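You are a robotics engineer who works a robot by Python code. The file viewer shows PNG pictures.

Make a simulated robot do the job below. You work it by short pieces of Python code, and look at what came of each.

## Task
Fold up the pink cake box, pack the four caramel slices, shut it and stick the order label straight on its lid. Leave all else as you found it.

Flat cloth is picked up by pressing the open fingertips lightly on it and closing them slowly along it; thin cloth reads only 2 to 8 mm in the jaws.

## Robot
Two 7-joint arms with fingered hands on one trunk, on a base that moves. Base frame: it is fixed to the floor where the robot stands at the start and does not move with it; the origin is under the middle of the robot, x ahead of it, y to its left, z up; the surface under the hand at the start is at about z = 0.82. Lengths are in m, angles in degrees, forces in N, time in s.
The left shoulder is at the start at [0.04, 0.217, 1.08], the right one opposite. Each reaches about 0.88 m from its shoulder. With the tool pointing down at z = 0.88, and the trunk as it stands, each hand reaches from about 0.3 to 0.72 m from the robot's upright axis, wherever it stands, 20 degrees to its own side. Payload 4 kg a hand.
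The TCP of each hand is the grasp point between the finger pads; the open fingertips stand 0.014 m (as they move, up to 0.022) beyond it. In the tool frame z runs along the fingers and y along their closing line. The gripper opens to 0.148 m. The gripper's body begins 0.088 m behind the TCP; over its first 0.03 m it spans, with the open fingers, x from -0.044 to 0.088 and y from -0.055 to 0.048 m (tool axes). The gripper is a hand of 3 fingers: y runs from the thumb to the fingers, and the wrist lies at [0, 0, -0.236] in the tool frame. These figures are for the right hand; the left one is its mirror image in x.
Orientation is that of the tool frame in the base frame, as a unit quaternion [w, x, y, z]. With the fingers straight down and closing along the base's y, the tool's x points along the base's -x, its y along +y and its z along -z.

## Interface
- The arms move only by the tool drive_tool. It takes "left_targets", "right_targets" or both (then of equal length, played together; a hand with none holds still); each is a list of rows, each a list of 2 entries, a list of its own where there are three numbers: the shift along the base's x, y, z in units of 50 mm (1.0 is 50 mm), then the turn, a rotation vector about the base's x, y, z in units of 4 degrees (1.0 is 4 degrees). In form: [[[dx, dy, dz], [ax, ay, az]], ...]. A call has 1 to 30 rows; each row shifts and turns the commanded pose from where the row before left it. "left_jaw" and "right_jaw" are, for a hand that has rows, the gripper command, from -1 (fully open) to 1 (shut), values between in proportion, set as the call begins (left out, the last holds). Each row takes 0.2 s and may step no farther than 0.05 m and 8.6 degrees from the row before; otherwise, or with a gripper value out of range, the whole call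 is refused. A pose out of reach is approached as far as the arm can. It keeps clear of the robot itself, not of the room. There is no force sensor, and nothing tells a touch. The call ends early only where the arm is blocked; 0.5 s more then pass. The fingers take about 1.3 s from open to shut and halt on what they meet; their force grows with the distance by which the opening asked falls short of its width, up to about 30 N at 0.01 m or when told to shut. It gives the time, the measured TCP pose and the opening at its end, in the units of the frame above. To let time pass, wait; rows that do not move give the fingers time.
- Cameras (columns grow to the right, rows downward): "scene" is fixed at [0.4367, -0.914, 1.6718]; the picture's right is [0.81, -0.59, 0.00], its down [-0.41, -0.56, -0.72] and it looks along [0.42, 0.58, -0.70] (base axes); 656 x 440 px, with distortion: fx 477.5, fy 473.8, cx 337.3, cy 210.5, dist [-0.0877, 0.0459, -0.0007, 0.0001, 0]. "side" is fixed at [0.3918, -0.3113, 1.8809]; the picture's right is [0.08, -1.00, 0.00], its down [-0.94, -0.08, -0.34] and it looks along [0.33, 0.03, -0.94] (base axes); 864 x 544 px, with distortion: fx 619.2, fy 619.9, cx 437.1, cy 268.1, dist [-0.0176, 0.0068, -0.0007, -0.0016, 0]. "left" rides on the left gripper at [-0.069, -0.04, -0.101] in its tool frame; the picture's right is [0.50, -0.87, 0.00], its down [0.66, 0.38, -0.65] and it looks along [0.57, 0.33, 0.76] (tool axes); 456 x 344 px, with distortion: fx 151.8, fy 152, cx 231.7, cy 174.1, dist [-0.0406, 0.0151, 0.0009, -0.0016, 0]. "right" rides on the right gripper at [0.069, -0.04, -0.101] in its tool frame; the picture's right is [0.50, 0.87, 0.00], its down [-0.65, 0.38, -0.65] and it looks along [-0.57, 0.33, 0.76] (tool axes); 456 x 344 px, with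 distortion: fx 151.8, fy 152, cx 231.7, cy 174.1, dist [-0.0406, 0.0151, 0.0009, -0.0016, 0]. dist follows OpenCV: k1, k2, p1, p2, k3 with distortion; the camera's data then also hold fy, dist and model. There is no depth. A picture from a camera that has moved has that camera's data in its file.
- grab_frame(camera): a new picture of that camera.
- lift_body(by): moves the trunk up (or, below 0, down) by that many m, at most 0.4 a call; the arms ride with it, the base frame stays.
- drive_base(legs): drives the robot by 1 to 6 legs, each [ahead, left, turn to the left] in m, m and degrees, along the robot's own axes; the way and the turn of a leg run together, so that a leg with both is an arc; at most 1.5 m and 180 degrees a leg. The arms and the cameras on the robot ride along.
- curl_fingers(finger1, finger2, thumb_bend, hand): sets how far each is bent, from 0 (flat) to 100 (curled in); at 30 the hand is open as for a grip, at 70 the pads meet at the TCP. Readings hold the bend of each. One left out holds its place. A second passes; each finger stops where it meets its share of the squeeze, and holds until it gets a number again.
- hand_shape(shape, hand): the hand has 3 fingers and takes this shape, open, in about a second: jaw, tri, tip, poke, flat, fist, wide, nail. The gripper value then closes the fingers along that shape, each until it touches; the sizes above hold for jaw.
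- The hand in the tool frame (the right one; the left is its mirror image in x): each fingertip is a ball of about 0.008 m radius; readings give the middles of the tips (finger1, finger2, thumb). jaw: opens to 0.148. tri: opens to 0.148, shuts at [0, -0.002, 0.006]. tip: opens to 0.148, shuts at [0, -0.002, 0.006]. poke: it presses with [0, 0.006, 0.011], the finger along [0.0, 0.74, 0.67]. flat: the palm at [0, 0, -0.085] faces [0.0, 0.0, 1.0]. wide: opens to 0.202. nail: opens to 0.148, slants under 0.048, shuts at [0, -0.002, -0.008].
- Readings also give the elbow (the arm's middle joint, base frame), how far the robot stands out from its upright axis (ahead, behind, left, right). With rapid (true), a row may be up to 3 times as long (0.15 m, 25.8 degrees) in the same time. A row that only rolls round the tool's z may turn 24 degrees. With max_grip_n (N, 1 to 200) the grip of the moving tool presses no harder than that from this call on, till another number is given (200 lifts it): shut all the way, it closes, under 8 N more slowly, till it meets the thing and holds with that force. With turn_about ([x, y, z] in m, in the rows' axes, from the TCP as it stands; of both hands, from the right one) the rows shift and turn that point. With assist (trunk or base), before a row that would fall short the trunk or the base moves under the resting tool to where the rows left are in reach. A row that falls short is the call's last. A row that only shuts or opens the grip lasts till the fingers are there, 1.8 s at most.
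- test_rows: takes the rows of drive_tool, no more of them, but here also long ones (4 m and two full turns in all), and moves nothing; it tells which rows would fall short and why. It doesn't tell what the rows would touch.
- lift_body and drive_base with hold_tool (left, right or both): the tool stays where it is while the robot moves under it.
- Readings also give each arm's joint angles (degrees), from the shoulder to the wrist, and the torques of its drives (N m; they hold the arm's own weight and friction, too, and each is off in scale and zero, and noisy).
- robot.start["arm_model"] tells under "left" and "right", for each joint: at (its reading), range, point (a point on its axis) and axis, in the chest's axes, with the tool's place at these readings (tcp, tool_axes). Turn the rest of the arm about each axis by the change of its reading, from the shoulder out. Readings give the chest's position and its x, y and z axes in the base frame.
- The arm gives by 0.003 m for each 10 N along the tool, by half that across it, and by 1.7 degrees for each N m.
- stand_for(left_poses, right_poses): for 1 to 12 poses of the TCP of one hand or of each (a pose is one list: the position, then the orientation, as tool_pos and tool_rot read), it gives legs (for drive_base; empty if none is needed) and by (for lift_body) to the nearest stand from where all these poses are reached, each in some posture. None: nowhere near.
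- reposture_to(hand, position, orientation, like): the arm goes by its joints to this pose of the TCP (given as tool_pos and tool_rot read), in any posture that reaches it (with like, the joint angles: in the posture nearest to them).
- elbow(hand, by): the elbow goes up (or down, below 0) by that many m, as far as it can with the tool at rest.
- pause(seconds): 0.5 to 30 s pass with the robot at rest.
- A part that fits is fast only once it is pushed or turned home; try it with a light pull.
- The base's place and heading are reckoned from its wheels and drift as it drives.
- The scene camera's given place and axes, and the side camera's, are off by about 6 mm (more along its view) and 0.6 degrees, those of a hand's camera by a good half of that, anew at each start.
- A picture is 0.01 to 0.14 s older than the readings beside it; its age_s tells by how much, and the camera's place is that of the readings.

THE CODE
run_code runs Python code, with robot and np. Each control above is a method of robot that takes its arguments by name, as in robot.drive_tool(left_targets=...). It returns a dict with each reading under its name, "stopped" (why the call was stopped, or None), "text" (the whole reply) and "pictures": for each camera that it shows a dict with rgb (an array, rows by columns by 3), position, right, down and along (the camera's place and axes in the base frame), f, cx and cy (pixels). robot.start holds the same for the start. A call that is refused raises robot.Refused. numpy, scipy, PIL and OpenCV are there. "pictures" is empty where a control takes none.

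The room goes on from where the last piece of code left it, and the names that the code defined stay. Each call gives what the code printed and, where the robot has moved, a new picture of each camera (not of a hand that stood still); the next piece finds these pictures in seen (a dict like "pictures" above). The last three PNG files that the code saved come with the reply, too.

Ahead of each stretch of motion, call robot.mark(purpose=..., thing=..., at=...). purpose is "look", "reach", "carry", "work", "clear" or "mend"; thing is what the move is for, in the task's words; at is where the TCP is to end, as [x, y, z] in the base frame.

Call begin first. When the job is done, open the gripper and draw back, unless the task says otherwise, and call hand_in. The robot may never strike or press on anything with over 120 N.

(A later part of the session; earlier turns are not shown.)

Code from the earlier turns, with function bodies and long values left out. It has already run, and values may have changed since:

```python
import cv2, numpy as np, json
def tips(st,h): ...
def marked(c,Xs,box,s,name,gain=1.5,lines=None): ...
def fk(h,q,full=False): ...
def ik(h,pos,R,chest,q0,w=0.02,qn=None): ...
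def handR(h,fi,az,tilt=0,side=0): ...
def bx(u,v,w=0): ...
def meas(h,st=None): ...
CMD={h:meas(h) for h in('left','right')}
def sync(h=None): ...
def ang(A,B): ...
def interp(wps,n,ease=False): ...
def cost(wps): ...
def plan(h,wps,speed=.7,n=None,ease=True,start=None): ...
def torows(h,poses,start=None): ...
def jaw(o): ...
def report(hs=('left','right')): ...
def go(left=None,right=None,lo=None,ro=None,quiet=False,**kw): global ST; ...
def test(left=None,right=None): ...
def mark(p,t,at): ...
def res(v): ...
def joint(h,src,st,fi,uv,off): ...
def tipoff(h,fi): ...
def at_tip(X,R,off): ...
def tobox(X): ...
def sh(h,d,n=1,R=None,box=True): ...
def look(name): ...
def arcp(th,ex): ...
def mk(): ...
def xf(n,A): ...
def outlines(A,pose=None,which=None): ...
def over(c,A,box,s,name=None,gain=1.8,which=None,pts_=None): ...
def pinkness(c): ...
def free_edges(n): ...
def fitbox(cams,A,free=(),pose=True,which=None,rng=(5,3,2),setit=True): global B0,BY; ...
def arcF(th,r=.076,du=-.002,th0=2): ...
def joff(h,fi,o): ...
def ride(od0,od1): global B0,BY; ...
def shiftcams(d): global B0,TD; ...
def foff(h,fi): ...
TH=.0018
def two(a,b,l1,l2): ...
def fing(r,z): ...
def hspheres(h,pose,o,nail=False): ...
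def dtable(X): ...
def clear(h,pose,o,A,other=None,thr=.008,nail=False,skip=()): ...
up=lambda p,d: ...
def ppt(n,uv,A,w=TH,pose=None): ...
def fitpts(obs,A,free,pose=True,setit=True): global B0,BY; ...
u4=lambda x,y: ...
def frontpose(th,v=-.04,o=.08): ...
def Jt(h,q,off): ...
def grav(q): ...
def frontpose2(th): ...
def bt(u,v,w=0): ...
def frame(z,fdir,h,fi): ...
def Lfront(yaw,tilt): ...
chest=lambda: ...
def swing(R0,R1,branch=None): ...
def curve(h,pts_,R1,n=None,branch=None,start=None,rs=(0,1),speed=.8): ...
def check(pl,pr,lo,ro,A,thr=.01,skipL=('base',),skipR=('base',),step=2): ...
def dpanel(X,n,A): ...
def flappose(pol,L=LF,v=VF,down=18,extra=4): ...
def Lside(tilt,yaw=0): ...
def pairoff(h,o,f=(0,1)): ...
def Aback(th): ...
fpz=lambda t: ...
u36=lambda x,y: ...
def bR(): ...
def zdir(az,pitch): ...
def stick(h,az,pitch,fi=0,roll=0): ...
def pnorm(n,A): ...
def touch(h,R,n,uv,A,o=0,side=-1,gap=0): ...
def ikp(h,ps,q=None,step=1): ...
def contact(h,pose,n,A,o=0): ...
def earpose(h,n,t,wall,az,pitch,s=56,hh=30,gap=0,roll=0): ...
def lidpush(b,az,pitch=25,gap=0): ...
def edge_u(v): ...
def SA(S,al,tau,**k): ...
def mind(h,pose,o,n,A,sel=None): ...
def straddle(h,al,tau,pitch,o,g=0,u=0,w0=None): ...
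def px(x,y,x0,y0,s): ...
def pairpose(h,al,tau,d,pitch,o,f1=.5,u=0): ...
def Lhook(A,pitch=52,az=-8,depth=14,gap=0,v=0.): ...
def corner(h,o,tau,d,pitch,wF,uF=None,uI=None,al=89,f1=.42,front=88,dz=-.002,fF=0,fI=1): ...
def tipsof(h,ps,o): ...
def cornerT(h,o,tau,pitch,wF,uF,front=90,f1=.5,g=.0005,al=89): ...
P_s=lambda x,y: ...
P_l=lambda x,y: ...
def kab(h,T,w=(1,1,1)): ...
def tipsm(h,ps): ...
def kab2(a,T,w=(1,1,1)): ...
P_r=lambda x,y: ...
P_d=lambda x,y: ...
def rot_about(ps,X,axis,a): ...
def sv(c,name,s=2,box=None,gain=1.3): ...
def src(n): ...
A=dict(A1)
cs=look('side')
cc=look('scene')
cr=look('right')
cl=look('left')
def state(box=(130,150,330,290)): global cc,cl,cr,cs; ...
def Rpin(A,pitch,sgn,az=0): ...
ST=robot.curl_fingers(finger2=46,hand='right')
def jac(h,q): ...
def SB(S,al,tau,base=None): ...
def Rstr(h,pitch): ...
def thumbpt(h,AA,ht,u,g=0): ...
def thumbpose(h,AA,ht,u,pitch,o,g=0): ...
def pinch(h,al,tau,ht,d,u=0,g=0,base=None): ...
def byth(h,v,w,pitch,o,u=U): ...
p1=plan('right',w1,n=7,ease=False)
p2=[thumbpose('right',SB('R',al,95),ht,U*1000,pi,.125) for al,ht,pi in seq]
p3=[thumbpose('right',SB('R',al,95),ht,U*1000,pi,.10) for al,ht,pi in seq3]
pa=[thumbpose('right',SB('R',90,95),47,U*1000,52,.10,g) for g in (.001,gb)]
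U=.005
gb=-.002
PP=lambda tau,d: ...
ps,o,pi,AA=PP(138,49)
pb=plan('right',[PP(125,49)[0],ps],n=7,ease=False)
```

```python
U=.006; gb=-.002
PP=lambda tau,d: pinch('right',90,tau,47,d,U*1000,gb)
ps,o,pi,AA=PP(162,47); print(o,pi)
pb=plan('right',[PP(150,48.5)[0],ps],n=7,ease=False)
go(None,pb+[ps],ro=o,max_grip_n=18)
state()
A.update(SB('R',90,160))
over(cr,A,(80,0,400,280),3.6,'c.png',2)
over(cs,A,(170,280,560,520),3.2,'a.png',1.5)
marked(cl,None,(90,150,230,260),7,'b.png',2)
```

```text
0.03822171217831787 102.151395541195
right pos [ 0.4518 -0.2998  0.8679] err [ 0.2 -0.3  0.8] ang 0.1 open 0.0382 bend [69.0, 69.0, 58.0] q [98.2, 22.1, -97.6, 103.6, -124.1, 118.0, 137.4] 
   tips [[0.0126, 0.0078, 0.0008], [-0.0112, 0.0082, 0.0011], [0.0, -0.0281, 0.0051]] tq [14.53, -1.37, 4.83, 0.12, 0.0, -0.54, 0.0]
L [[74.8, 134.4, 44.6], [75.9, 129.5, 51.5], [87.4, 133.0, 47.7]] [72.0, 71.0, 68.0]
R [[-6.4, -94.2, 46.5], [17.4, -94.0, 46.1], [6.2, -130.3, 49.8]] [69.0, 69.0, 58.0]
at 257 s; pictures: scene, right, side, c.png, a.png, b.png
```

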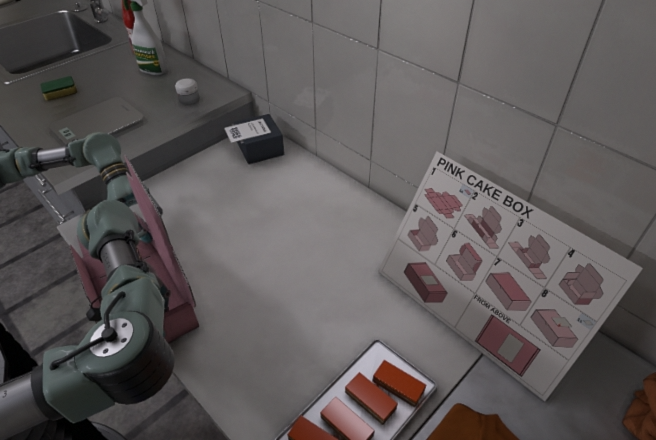

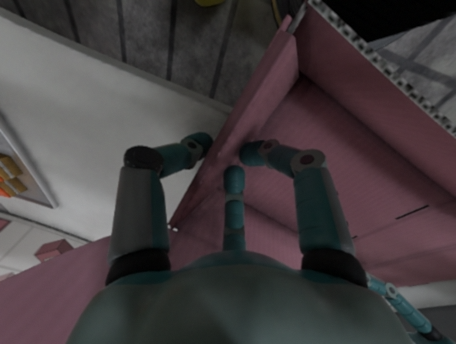

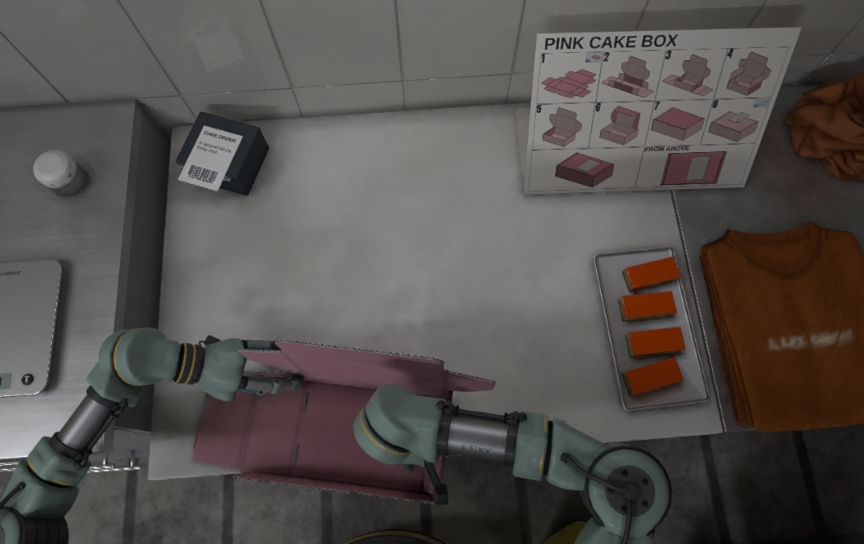

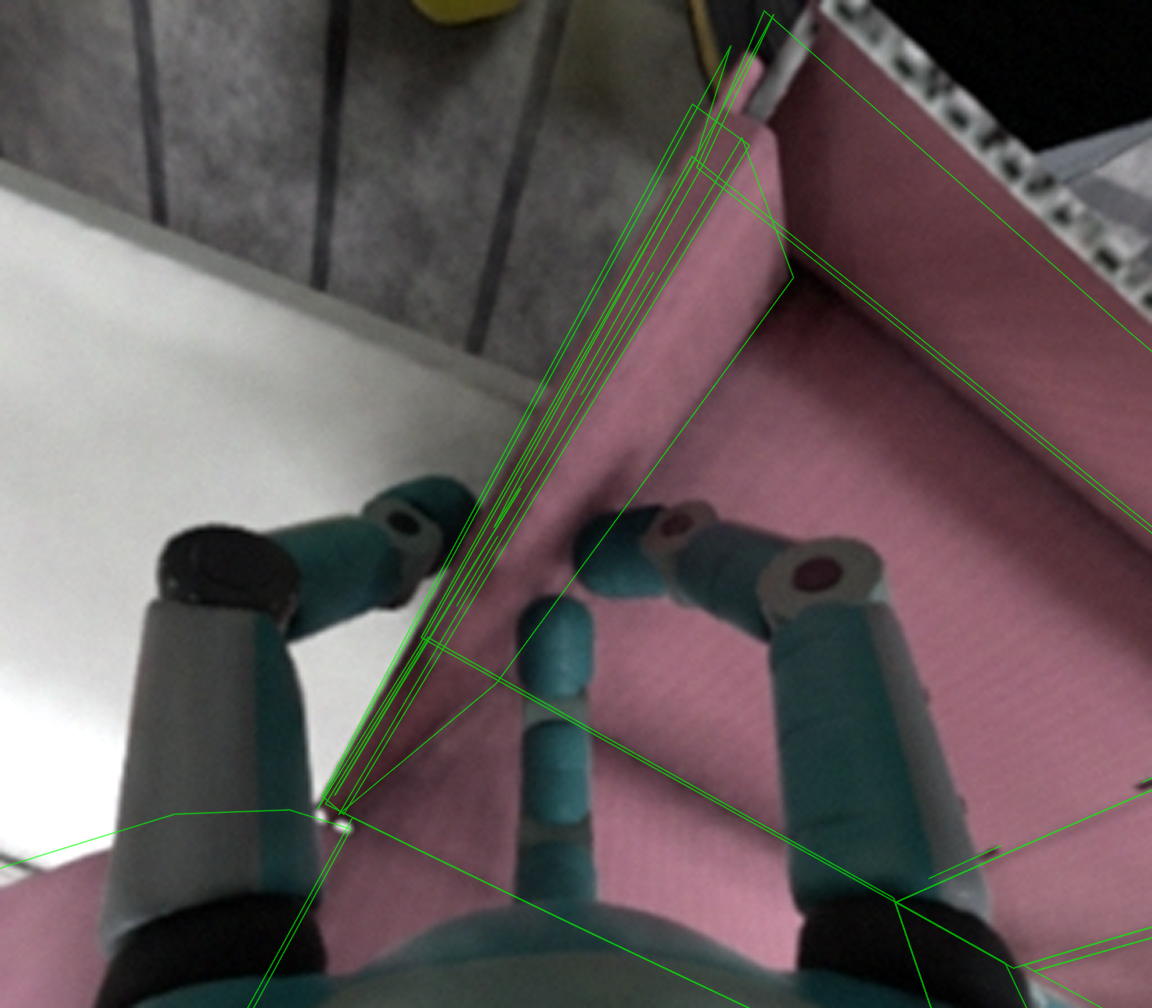

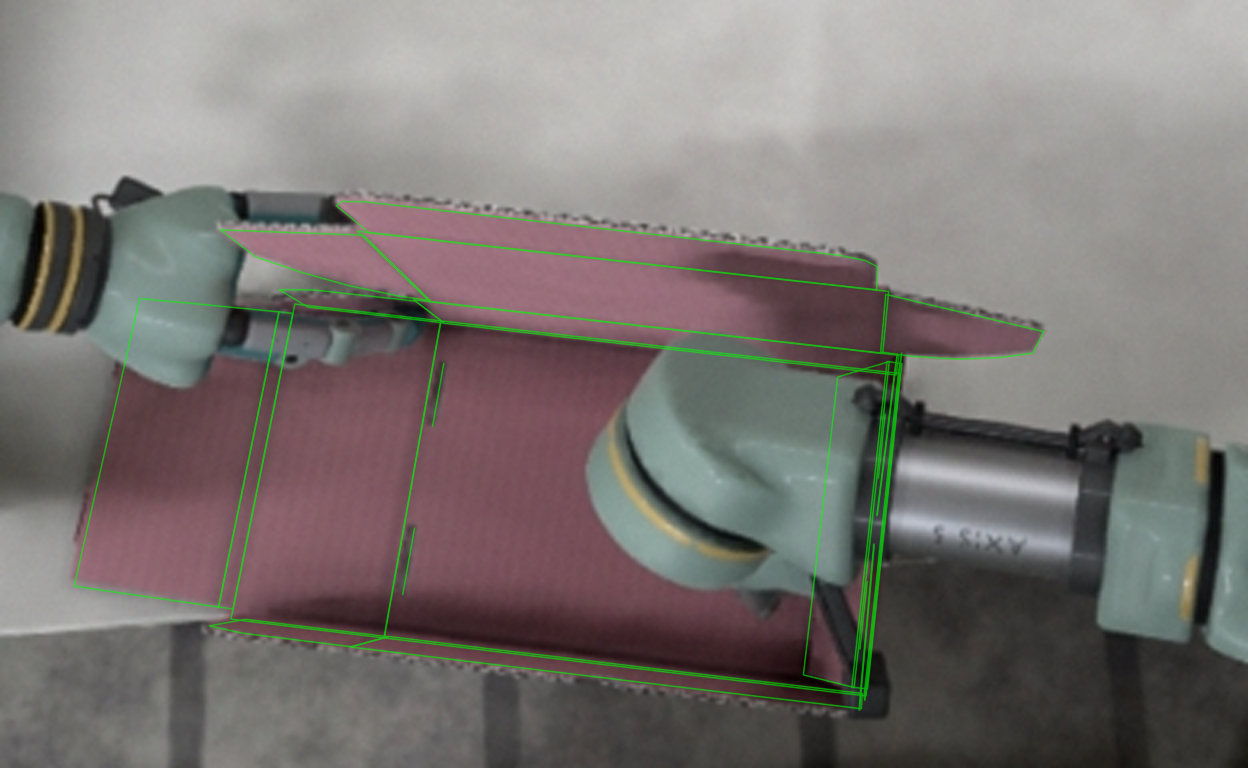

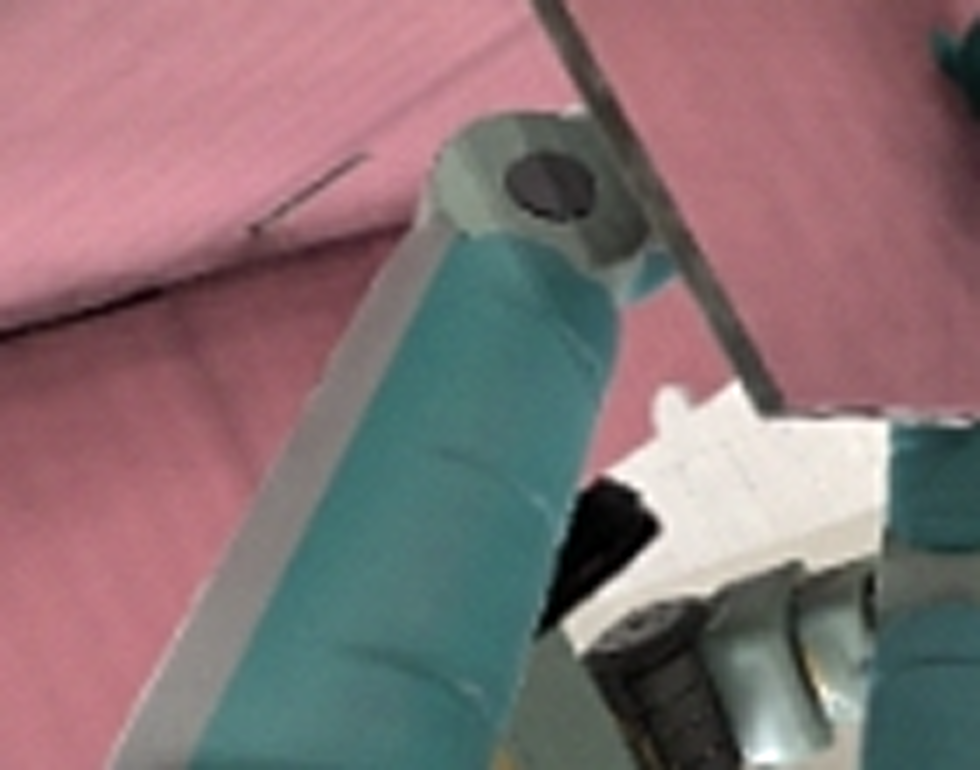

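```python
ps=up(CMD['right'],[0,-.0105,-.002])
pb=plan('right',[ps],n=6,ease=False)
go(None,pb+[ps]*2,ro=0,max_grip_n=25)
state()
A.update(SB('R',90,178))
over(cr,A,(80,0,400,280),3.6,'c.png',2)
marked(cr,None,(200,0,340,160),6,'b.png',2.6)
```

```text
right pos [ 0.4494 -0.3097  0.8678] err [-1.9  0.3  2.7] ang 0.3 open 0.025 bend [73.0, 73.0, 63.0] q [98.1, 23.6, -97.7, 104.6, -124.2, 117.7, 137.1] 
   tips [[0.0063, 0.0031, -0.0015], [-0.005, 0.0029, -0.0017], [0.0004, -0.0178, 0.0027]] tq [13.03, -0.87, 4.17, -0.27, -0.29, -0.64, 0.02]
L [[74.7, 134.4, 44.6], [75.8, 129.5, 51.5], [87.3, 133.0, 47.7]] [72.0, 71.0, 68.0]
R [[-2.2, -108.3, 49.6], [9.1, -108.5, 49.9], [3.6, -129.7, 49.8]] [73.0, 73.0, 63.0]
at 259 s; pictures: scene, right, side, c.png, b.png
```

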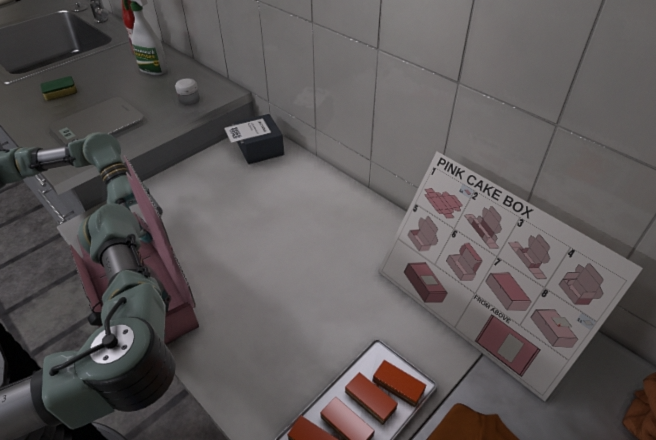

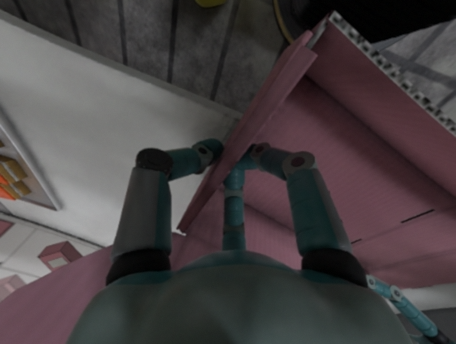

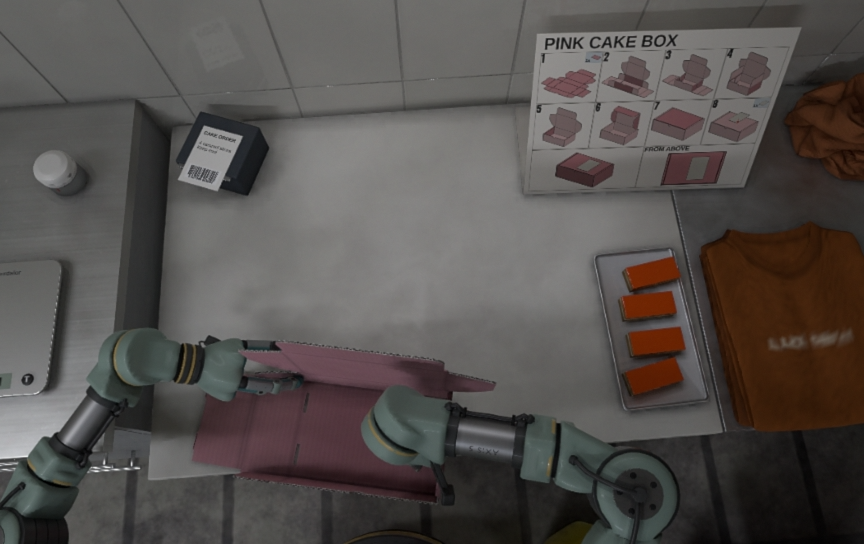

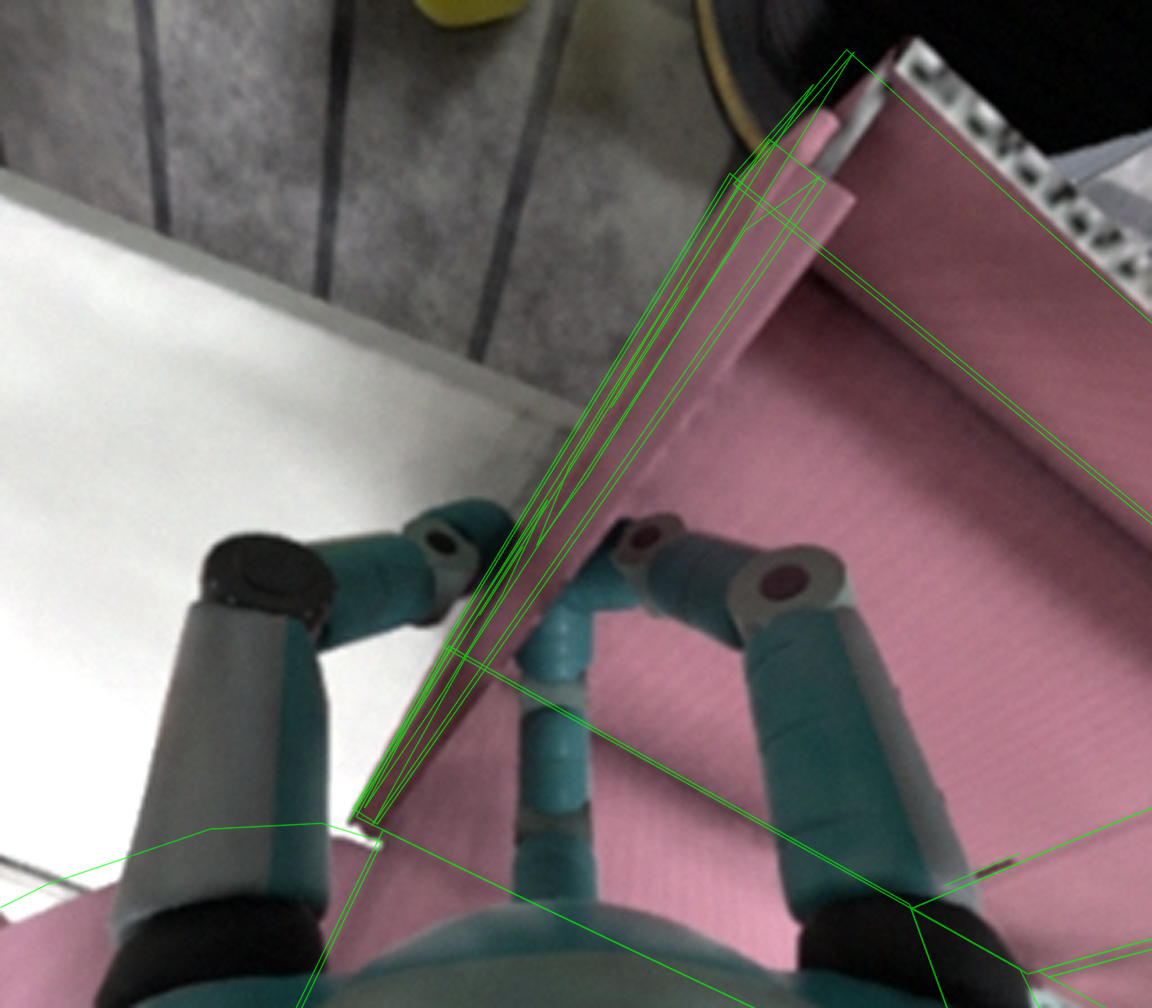

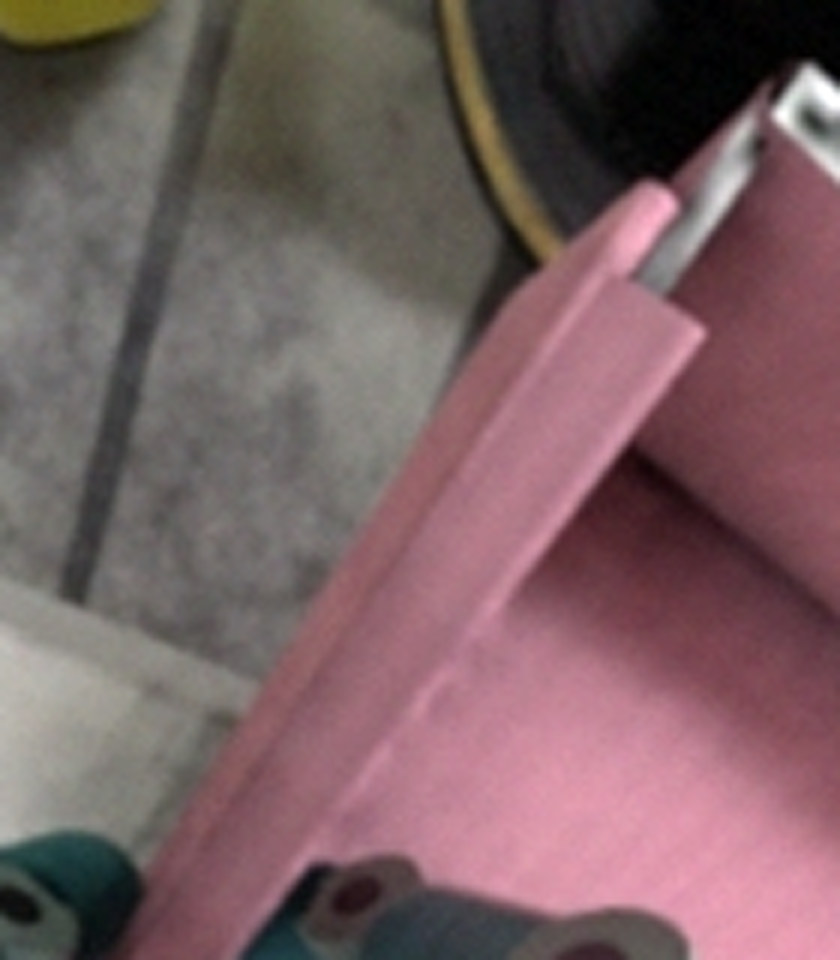

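```python
ax=bR()[:,0]
p0=CMD['right']
ps=up(rot_about(p0,bx(0,-.13,.05),ax,-4),[0,0,-.007])
go(None,plan('right',[ps],n=3)+[ps])
print('R',(tobox(tips(ST,'right'))*1000).round(1).tolist())
ps2=up(p0,[0,-.003,0])
go(None,[up(ps,[0,0,.005])],quiet=True)
go(None,[up(ps,[0,-.002,.005])]*4,ro=.042)
state()
over(cr,A,(80,0,400,280),3.6,'c.png',2)
marked(cr,None,(200,0,340,160),6,'b.png',2.6)
marked(cs,None,(330,340,500,520),5,'a.png',2.2)
```

```text
right pos [ 0.4497 -0.3093  0.8655] err [-1.6  1.   8.7] ang 0.3 open 0.0251 bend [73.0, 73.0, 63.0] q [99.2, 20.6, -100.6, 102.5, -124.9, 119.9, 136.5] 
   tips [[0.0063, 0.0031, -0.0015], [-0.005, 0.0029, -0.0017], [-0.0006, -0.0183, 0.0041]] tq [9.55, -1.47, 1.67, 0.02, -0.55, -1.15, 0.06]
R [[-1.9, -107.8, 47.1], [9.4, -108.0, 47.3], [4.9, -130.0, 47.6]]
right pos [ 0.4516 -0.3106  0.8627] err [0.4 1.7 0.9] ang 0.2 open 0.0451 bend [55.0, 56.0, 58.0] q [99.1, 21.0, -100.7, 103.1, -125.1, 119.7, 136.6] 
   tips [[0.0305, 0.0178, 0.0066], [-0.0285, 0.0167, 0.0078], [0.0003, -0.0302, 0.0058]] tq [13.94, 0.3, 3.72, 0.33, 0.19, 0.27, 0.06]
L [[74.8, 134.5, 44.6], [75.2, 128.9, 51.9], [88.6, 132.7, 47.8]] [72.0, 71.0, 68.0]
R [[-24.1, -97.3, 32.3], [34.9, -98.6, 31.7], [6.1, -143.1, 46.5]] [55.0, 56.0, 58.0]
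at 262 s; pictures: scene, right, side, c.png, b.png, a.png
```

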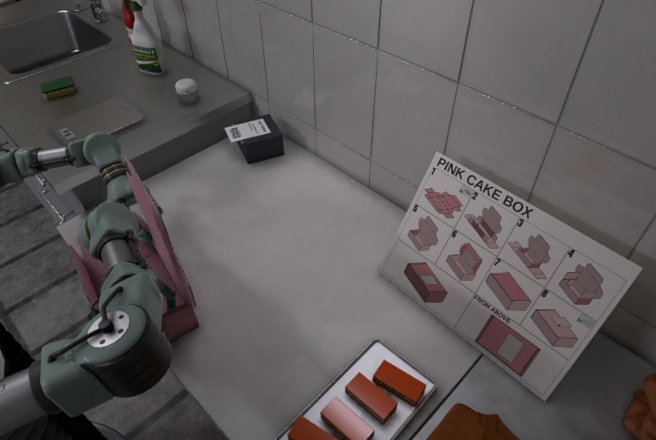

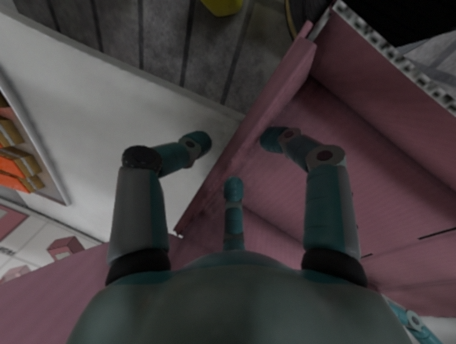

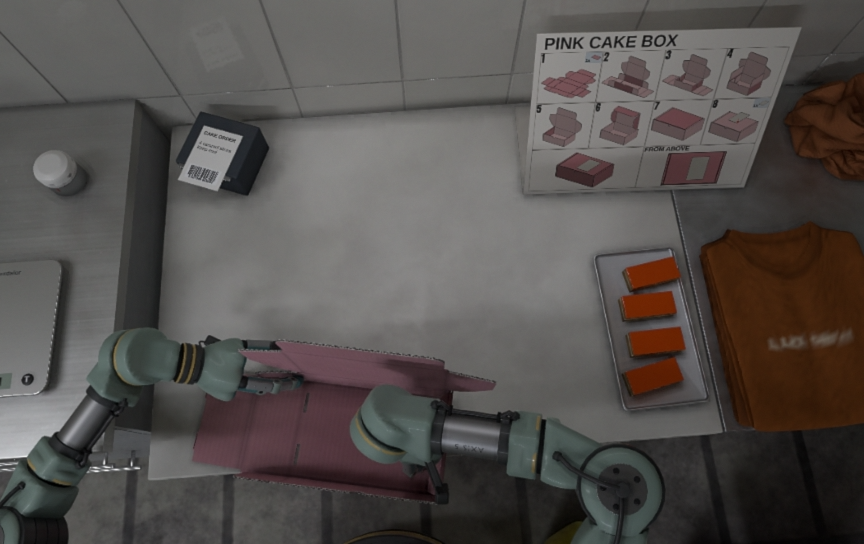

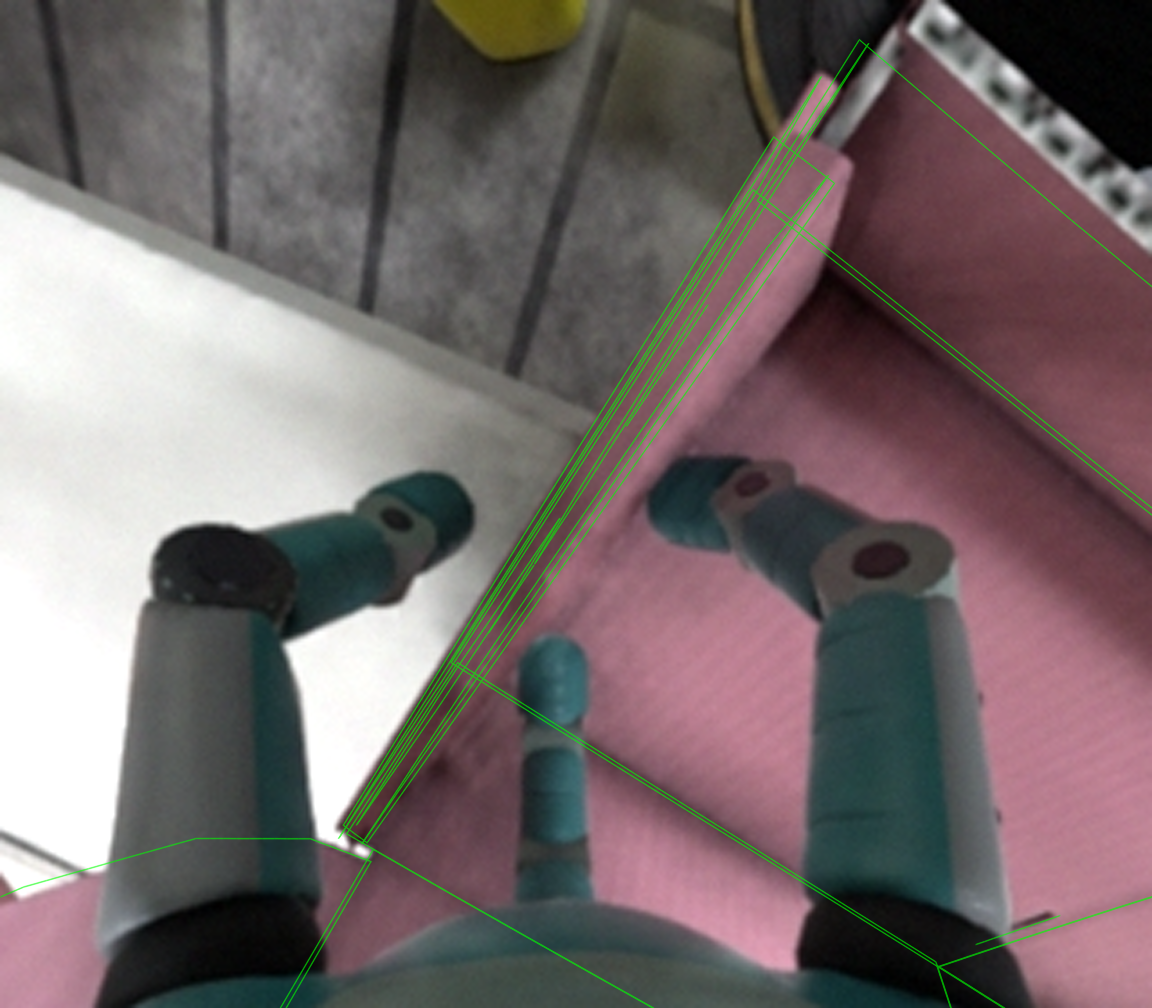

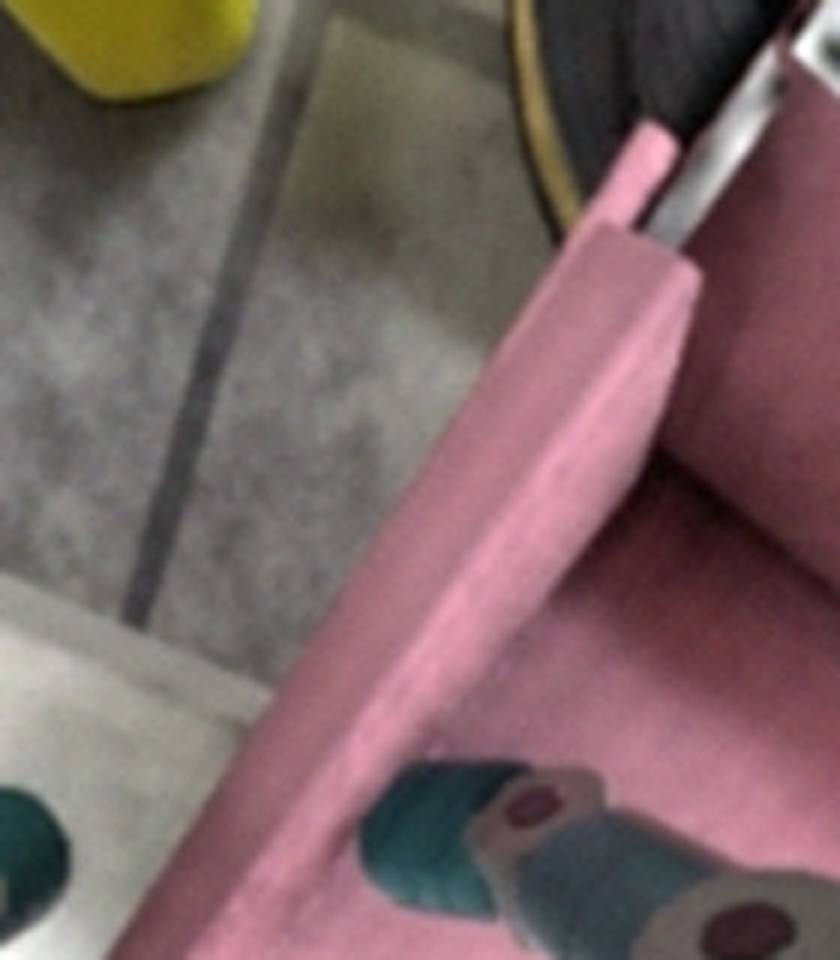

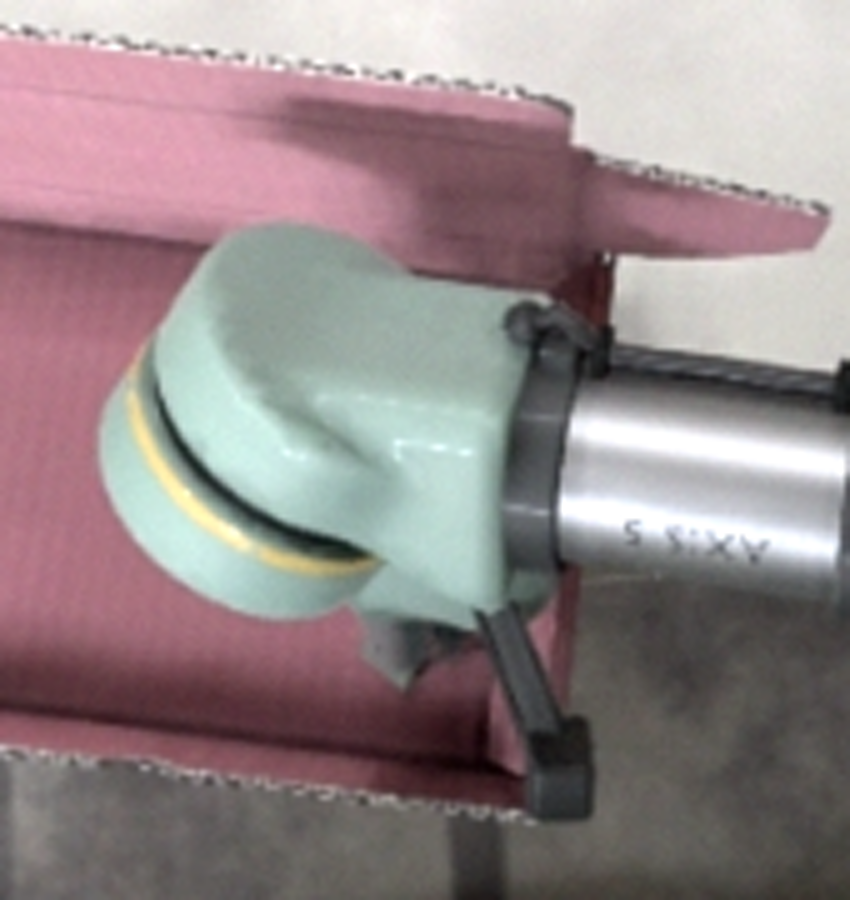

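```python
marked(cr,None,(150,200,210,260),16,'a.png',3.0)
A2=dict(A,sideR=89.5,stripR=75,inR=93)
over(cr,A2,(150,200,210,260),16,'b.png',3.0,which=['sideR','stripR','inR','back','earBR'])
over(cr,A2,(270,0,350,100),10,'c.png',2.6,which=['sideR','stripR','inR','front','earFR'])
print(tobox(cr['position']))
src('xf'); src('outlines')
```

```text
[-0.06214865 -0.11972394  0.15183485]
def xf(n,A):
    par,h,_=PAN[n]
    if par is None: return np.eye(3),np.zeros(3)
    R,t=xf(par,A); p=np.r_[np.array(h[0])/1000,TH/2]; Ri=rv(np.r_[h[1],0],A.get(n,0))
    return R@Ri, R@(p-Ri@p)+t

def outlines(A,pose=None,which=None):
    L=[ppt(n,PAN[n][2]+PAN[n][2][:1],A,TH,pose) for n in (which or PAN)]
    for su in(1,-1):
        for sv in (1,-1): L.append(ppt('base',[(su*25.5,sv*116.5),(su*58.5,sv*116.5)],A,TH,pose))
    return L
at 262 s; pictures: a.png, b.png, c.png
```

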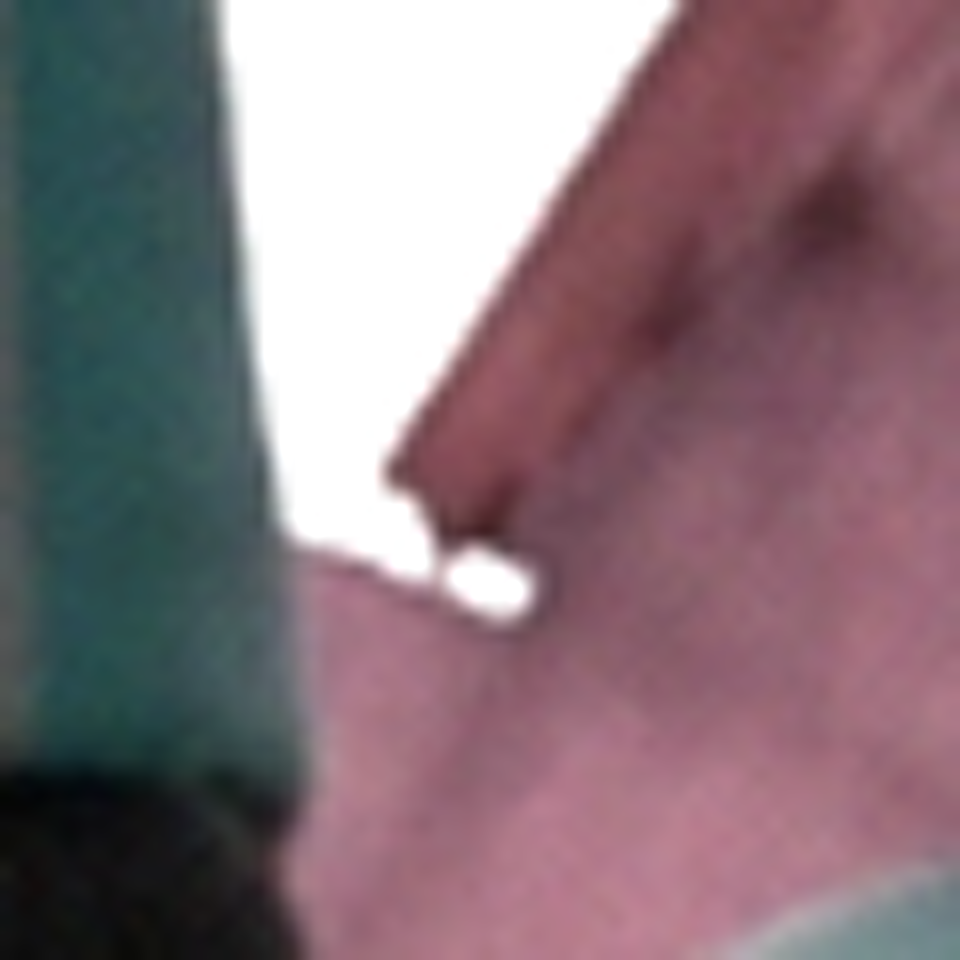

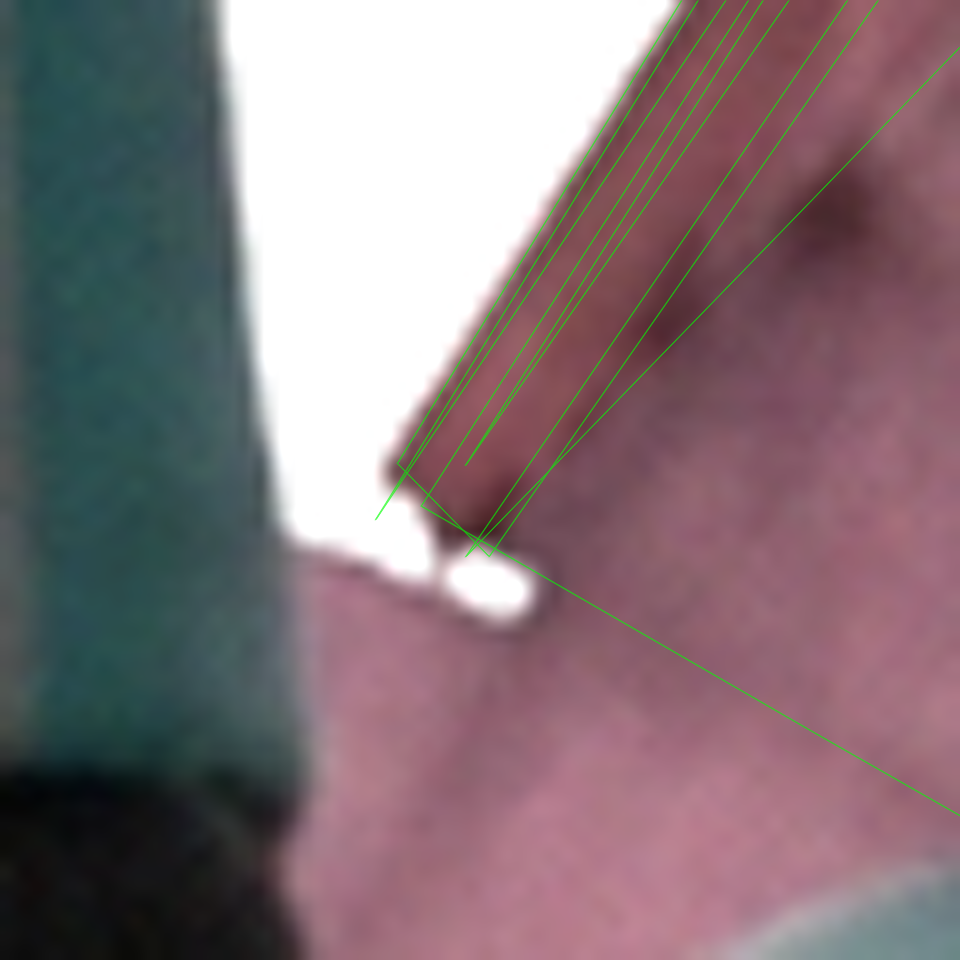

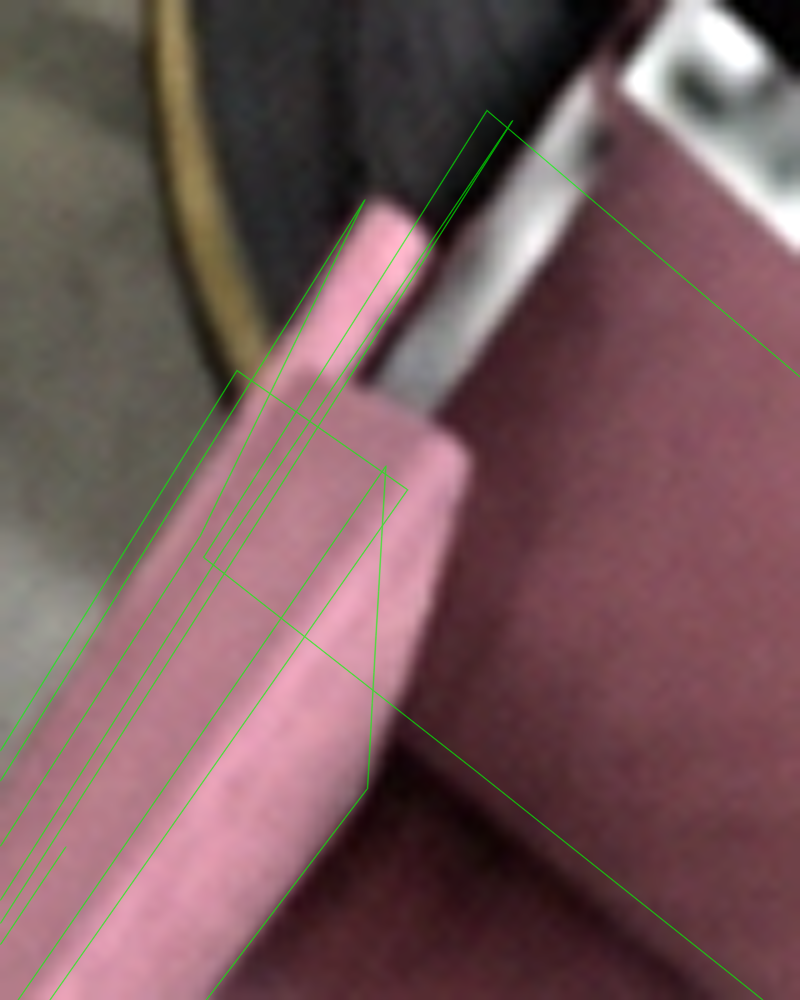

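```python
A.update(front=84,back=90)
def SC(S,al,s,c2,**k): return dict(A,**{'side'+S:al,'strip'+S:s,'in'+S:c2},**k)
def pinch2(h,AA,ht,d,u,g=0):
    S=h[0].upper(); sg=-1 if S=='R' else 1
    T=thumbpt(h,AA,ht,u); F=ppt('in'+S,[(u,sg*(208+d))],AA,TH/2)-pnorm('in'+S,AA)*.0092
    D=bR().T@(F-T); pitch=90-np.degrees(np.arctan2(D[2],-sg*D[1])); r=np.linalg.norm(D)/1.5; o=2*r-.016
    return thumbpose(h,AA,ht,u,pitch,o,g),o,pitch
u1=[thumbpose('right',SC('R',89,45,105),46,6,93,.075,.012),thumbpose('right',SC('R',88,42,90),45,6,78,.075,.002),thumbpose('right',SC('R',86,38,82),44,6,64,.075,0)]
pu1=plan('right',u1,n=8,ease=False)
for p in pu1: print(tipsof('right',p,.075))
u2=[thumbpose('right',SC('R',72,35,80),42,4,50,.11),thumbpose('right',SC('R',54,35,80),42,-10,44,.11),thumbpose('right',SC('R',54,35,80),41,-51,44,.11)]
pu2=plan('right',u2,n=7,start=pu1[-1],ease=False)
for p in pu2: print(tipsof('right',p,.11),clear('right',p,.11,SC('R',68,35,80),thr=.008,skip=('base',)))
print([(q.tolist(),e) for q,e in ikp('right',pu1+pu2)][::3])
print(edge_u(-.122),edge_u(0),edge_u(.122))
```

```text
[[-0.033, -0.087, 0.036], [0.045, -0.087, 0.036], [0.006, -0.154, 0.048]]
[[-0.033, -0.079, 0.04], [0.045, -0.079, 0.04], [0.006, -0.147, 0.047]]
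[[-0.033, -0.074, 0.046], [0.045, -0.074, 0.046], [0.006, -0.143, 0.046]]
[[-0.033, -0.072, 0.052], [0.045, -0.072, 0.052], [0.006, -0.14, 0.046]]
[[-0.033, -0.069, 0.058], [0.045, -0.069, 0.058], [0.006, -0.136, 0.046]]
[[-0.033, -0.069, 0.063], [0.045, -0.069, 0.063], [0.006, -0.135, 0.045]]
[[-0.033, -0.071, 0.069], [0.045, -0.071, 0.069], [0.006, -0.135, 0.045]]
[[-0.033, -0.073, 0.074], [0.045, -0.073, 0.074], [0.006, -0.134, 0.044]]
[[-0.049, -0.067, 0.084], [0.06, -0.067, 0.084], [0.005, -0.149, 0.037]] lid:f1m 2,f1d 5 | sideR:f2d 2 | inR:f0d 1,f1d 1
[[-0.05, -0.068, 0.09], [0.059, -0.068, 0.09], [0.005, -0.147, 0.037]] lid:f1m 2,f1d 6 | sideR:f2d 0 | inR:f0d 5,f1d 5
[[-0.05, -0.07, 0.095], [0.059, -0.07, 0.095], [0.004, -0.145, 0.038]] lid:f1m 3,f1d 7 | sideR:f2d -2
[[-0.054, -0.075, 0.098], [0.055, -0.075, 0.098], [0.001, -0.146, 0.036]] lid:f1m 7 | sideR:f2d 0
[[-0.063, -0.087, 0.098], [0.046, -0.087, 0.098], [-0.008, -0.153, 0.03]] 
[[-0.083, -0.088, 0.097], [0.026, -0.088, 0.097], [-0.029, -0.154, 0.029]] 
[[-0.106, -0.088, 0.097], [0.004, -0.088, 0.097], [-0.051, -0.154, 0.029]] 
[([97.0, 24.0, -97.0, 104.0, -124.0, 117.0, 137.0], np.float64(0.0)), ([91.0, 32.0, -87.0, 108.0, -121.0, 107.0, 139.0], np.float64(0.0)), ([83.0, 40.0, -76.0, 112.0, -116.0, 96.0, 138.0], np.float64(0.0)), ([75.0, 47.0, -68.0, 114.0, -109.0, 86.0, 136.0], np.float64(0.0)), ([65.0, 54.0, -60.0, 117.0, -100.0, 75.0, 131.0], np.float64(0.0))]
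-0.016728317246120117 -0.0400693626918563 -0.06341040813759248
at 262 s; pictures: none, as the robot has not moved
```

```python
u1=[thumbpose('right',SC('R',89,45,105),46,5,93,.075,.012),thumbpose('right',SC('R',88,42,90),45,2,78,.075,.002),thumbpose('right',SC('R',86,38,82),44,-1,64,.075,0)]
pu1=plan('right',u1,n=6,ease=False)
u2=[thumbpose('right',SC('R',70,35,80),43,-4,50,.11),thumbpose('right',SC('R',54,35,80),43,-14,44,.11),thumbpose('right',SC('R',54,35,80),42,-51,44,.11)]
pu2=plan('right',u2,n=7,start=pu1[-1],ease=False)
mark('mend','grip the right front corner so that the front wall is held upright too',u2[-1][0])
go(None,pu1,ro=.075,quiet=True,max_grip_n=15)
go(None,pu2,ro=.11)
state()
A.update(SC('R',68,35,80))
fitbox([cs,cc],A,['front','back','lid','tuck'],rng=(5,3,2))
over(cr,A,(80,0,400,280),3.6,'c.png',2)
over(cs,A,(170,280,560,520),3.2,'a.png',1.5)
over(cc,A,(60,200,240,380),6,'b.png',1.8)
```

```text
right pos [ 0.3932 -0.3093  0.8981] err [-1.   1.8  0.1] ang 0.5 open 0.1107 bend [40.0, 40.0, 40.0] q [61.7, 57.8, -57.2, 128.2, -102.3, 72.2, 140.1] 
   tips [[0.0552, 0.0314, 0.0066], [-0.0538, 0.032, 0.0063], [-0.0002, -0.0622, 0.0062]] tq [9.62, 3.01, 3.81, 1.19, 0.38, -0.25, 0.04]
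L [[73.8, 133.3, 44.3], [74.2, 127.7, 51.6], [87.6, 131.4, 47.5]] [72.0, 71.0, 68.0]
R [[-107.1, -86.0, 97.1], [1.9, -86.6, 97.9], [-52.0, -151.5, 29.9]] [40.0, 40.0, 40.0]
fit 519 rms 0.87 [ 0.4433 -0.1934 -4.4678 85.9883 92.3154 -9.144  16.0433] ['front', 'back', 'lid', 'tuck']
at 266 s; pictures: scene, right, side, c.png, a.png, b.png
```

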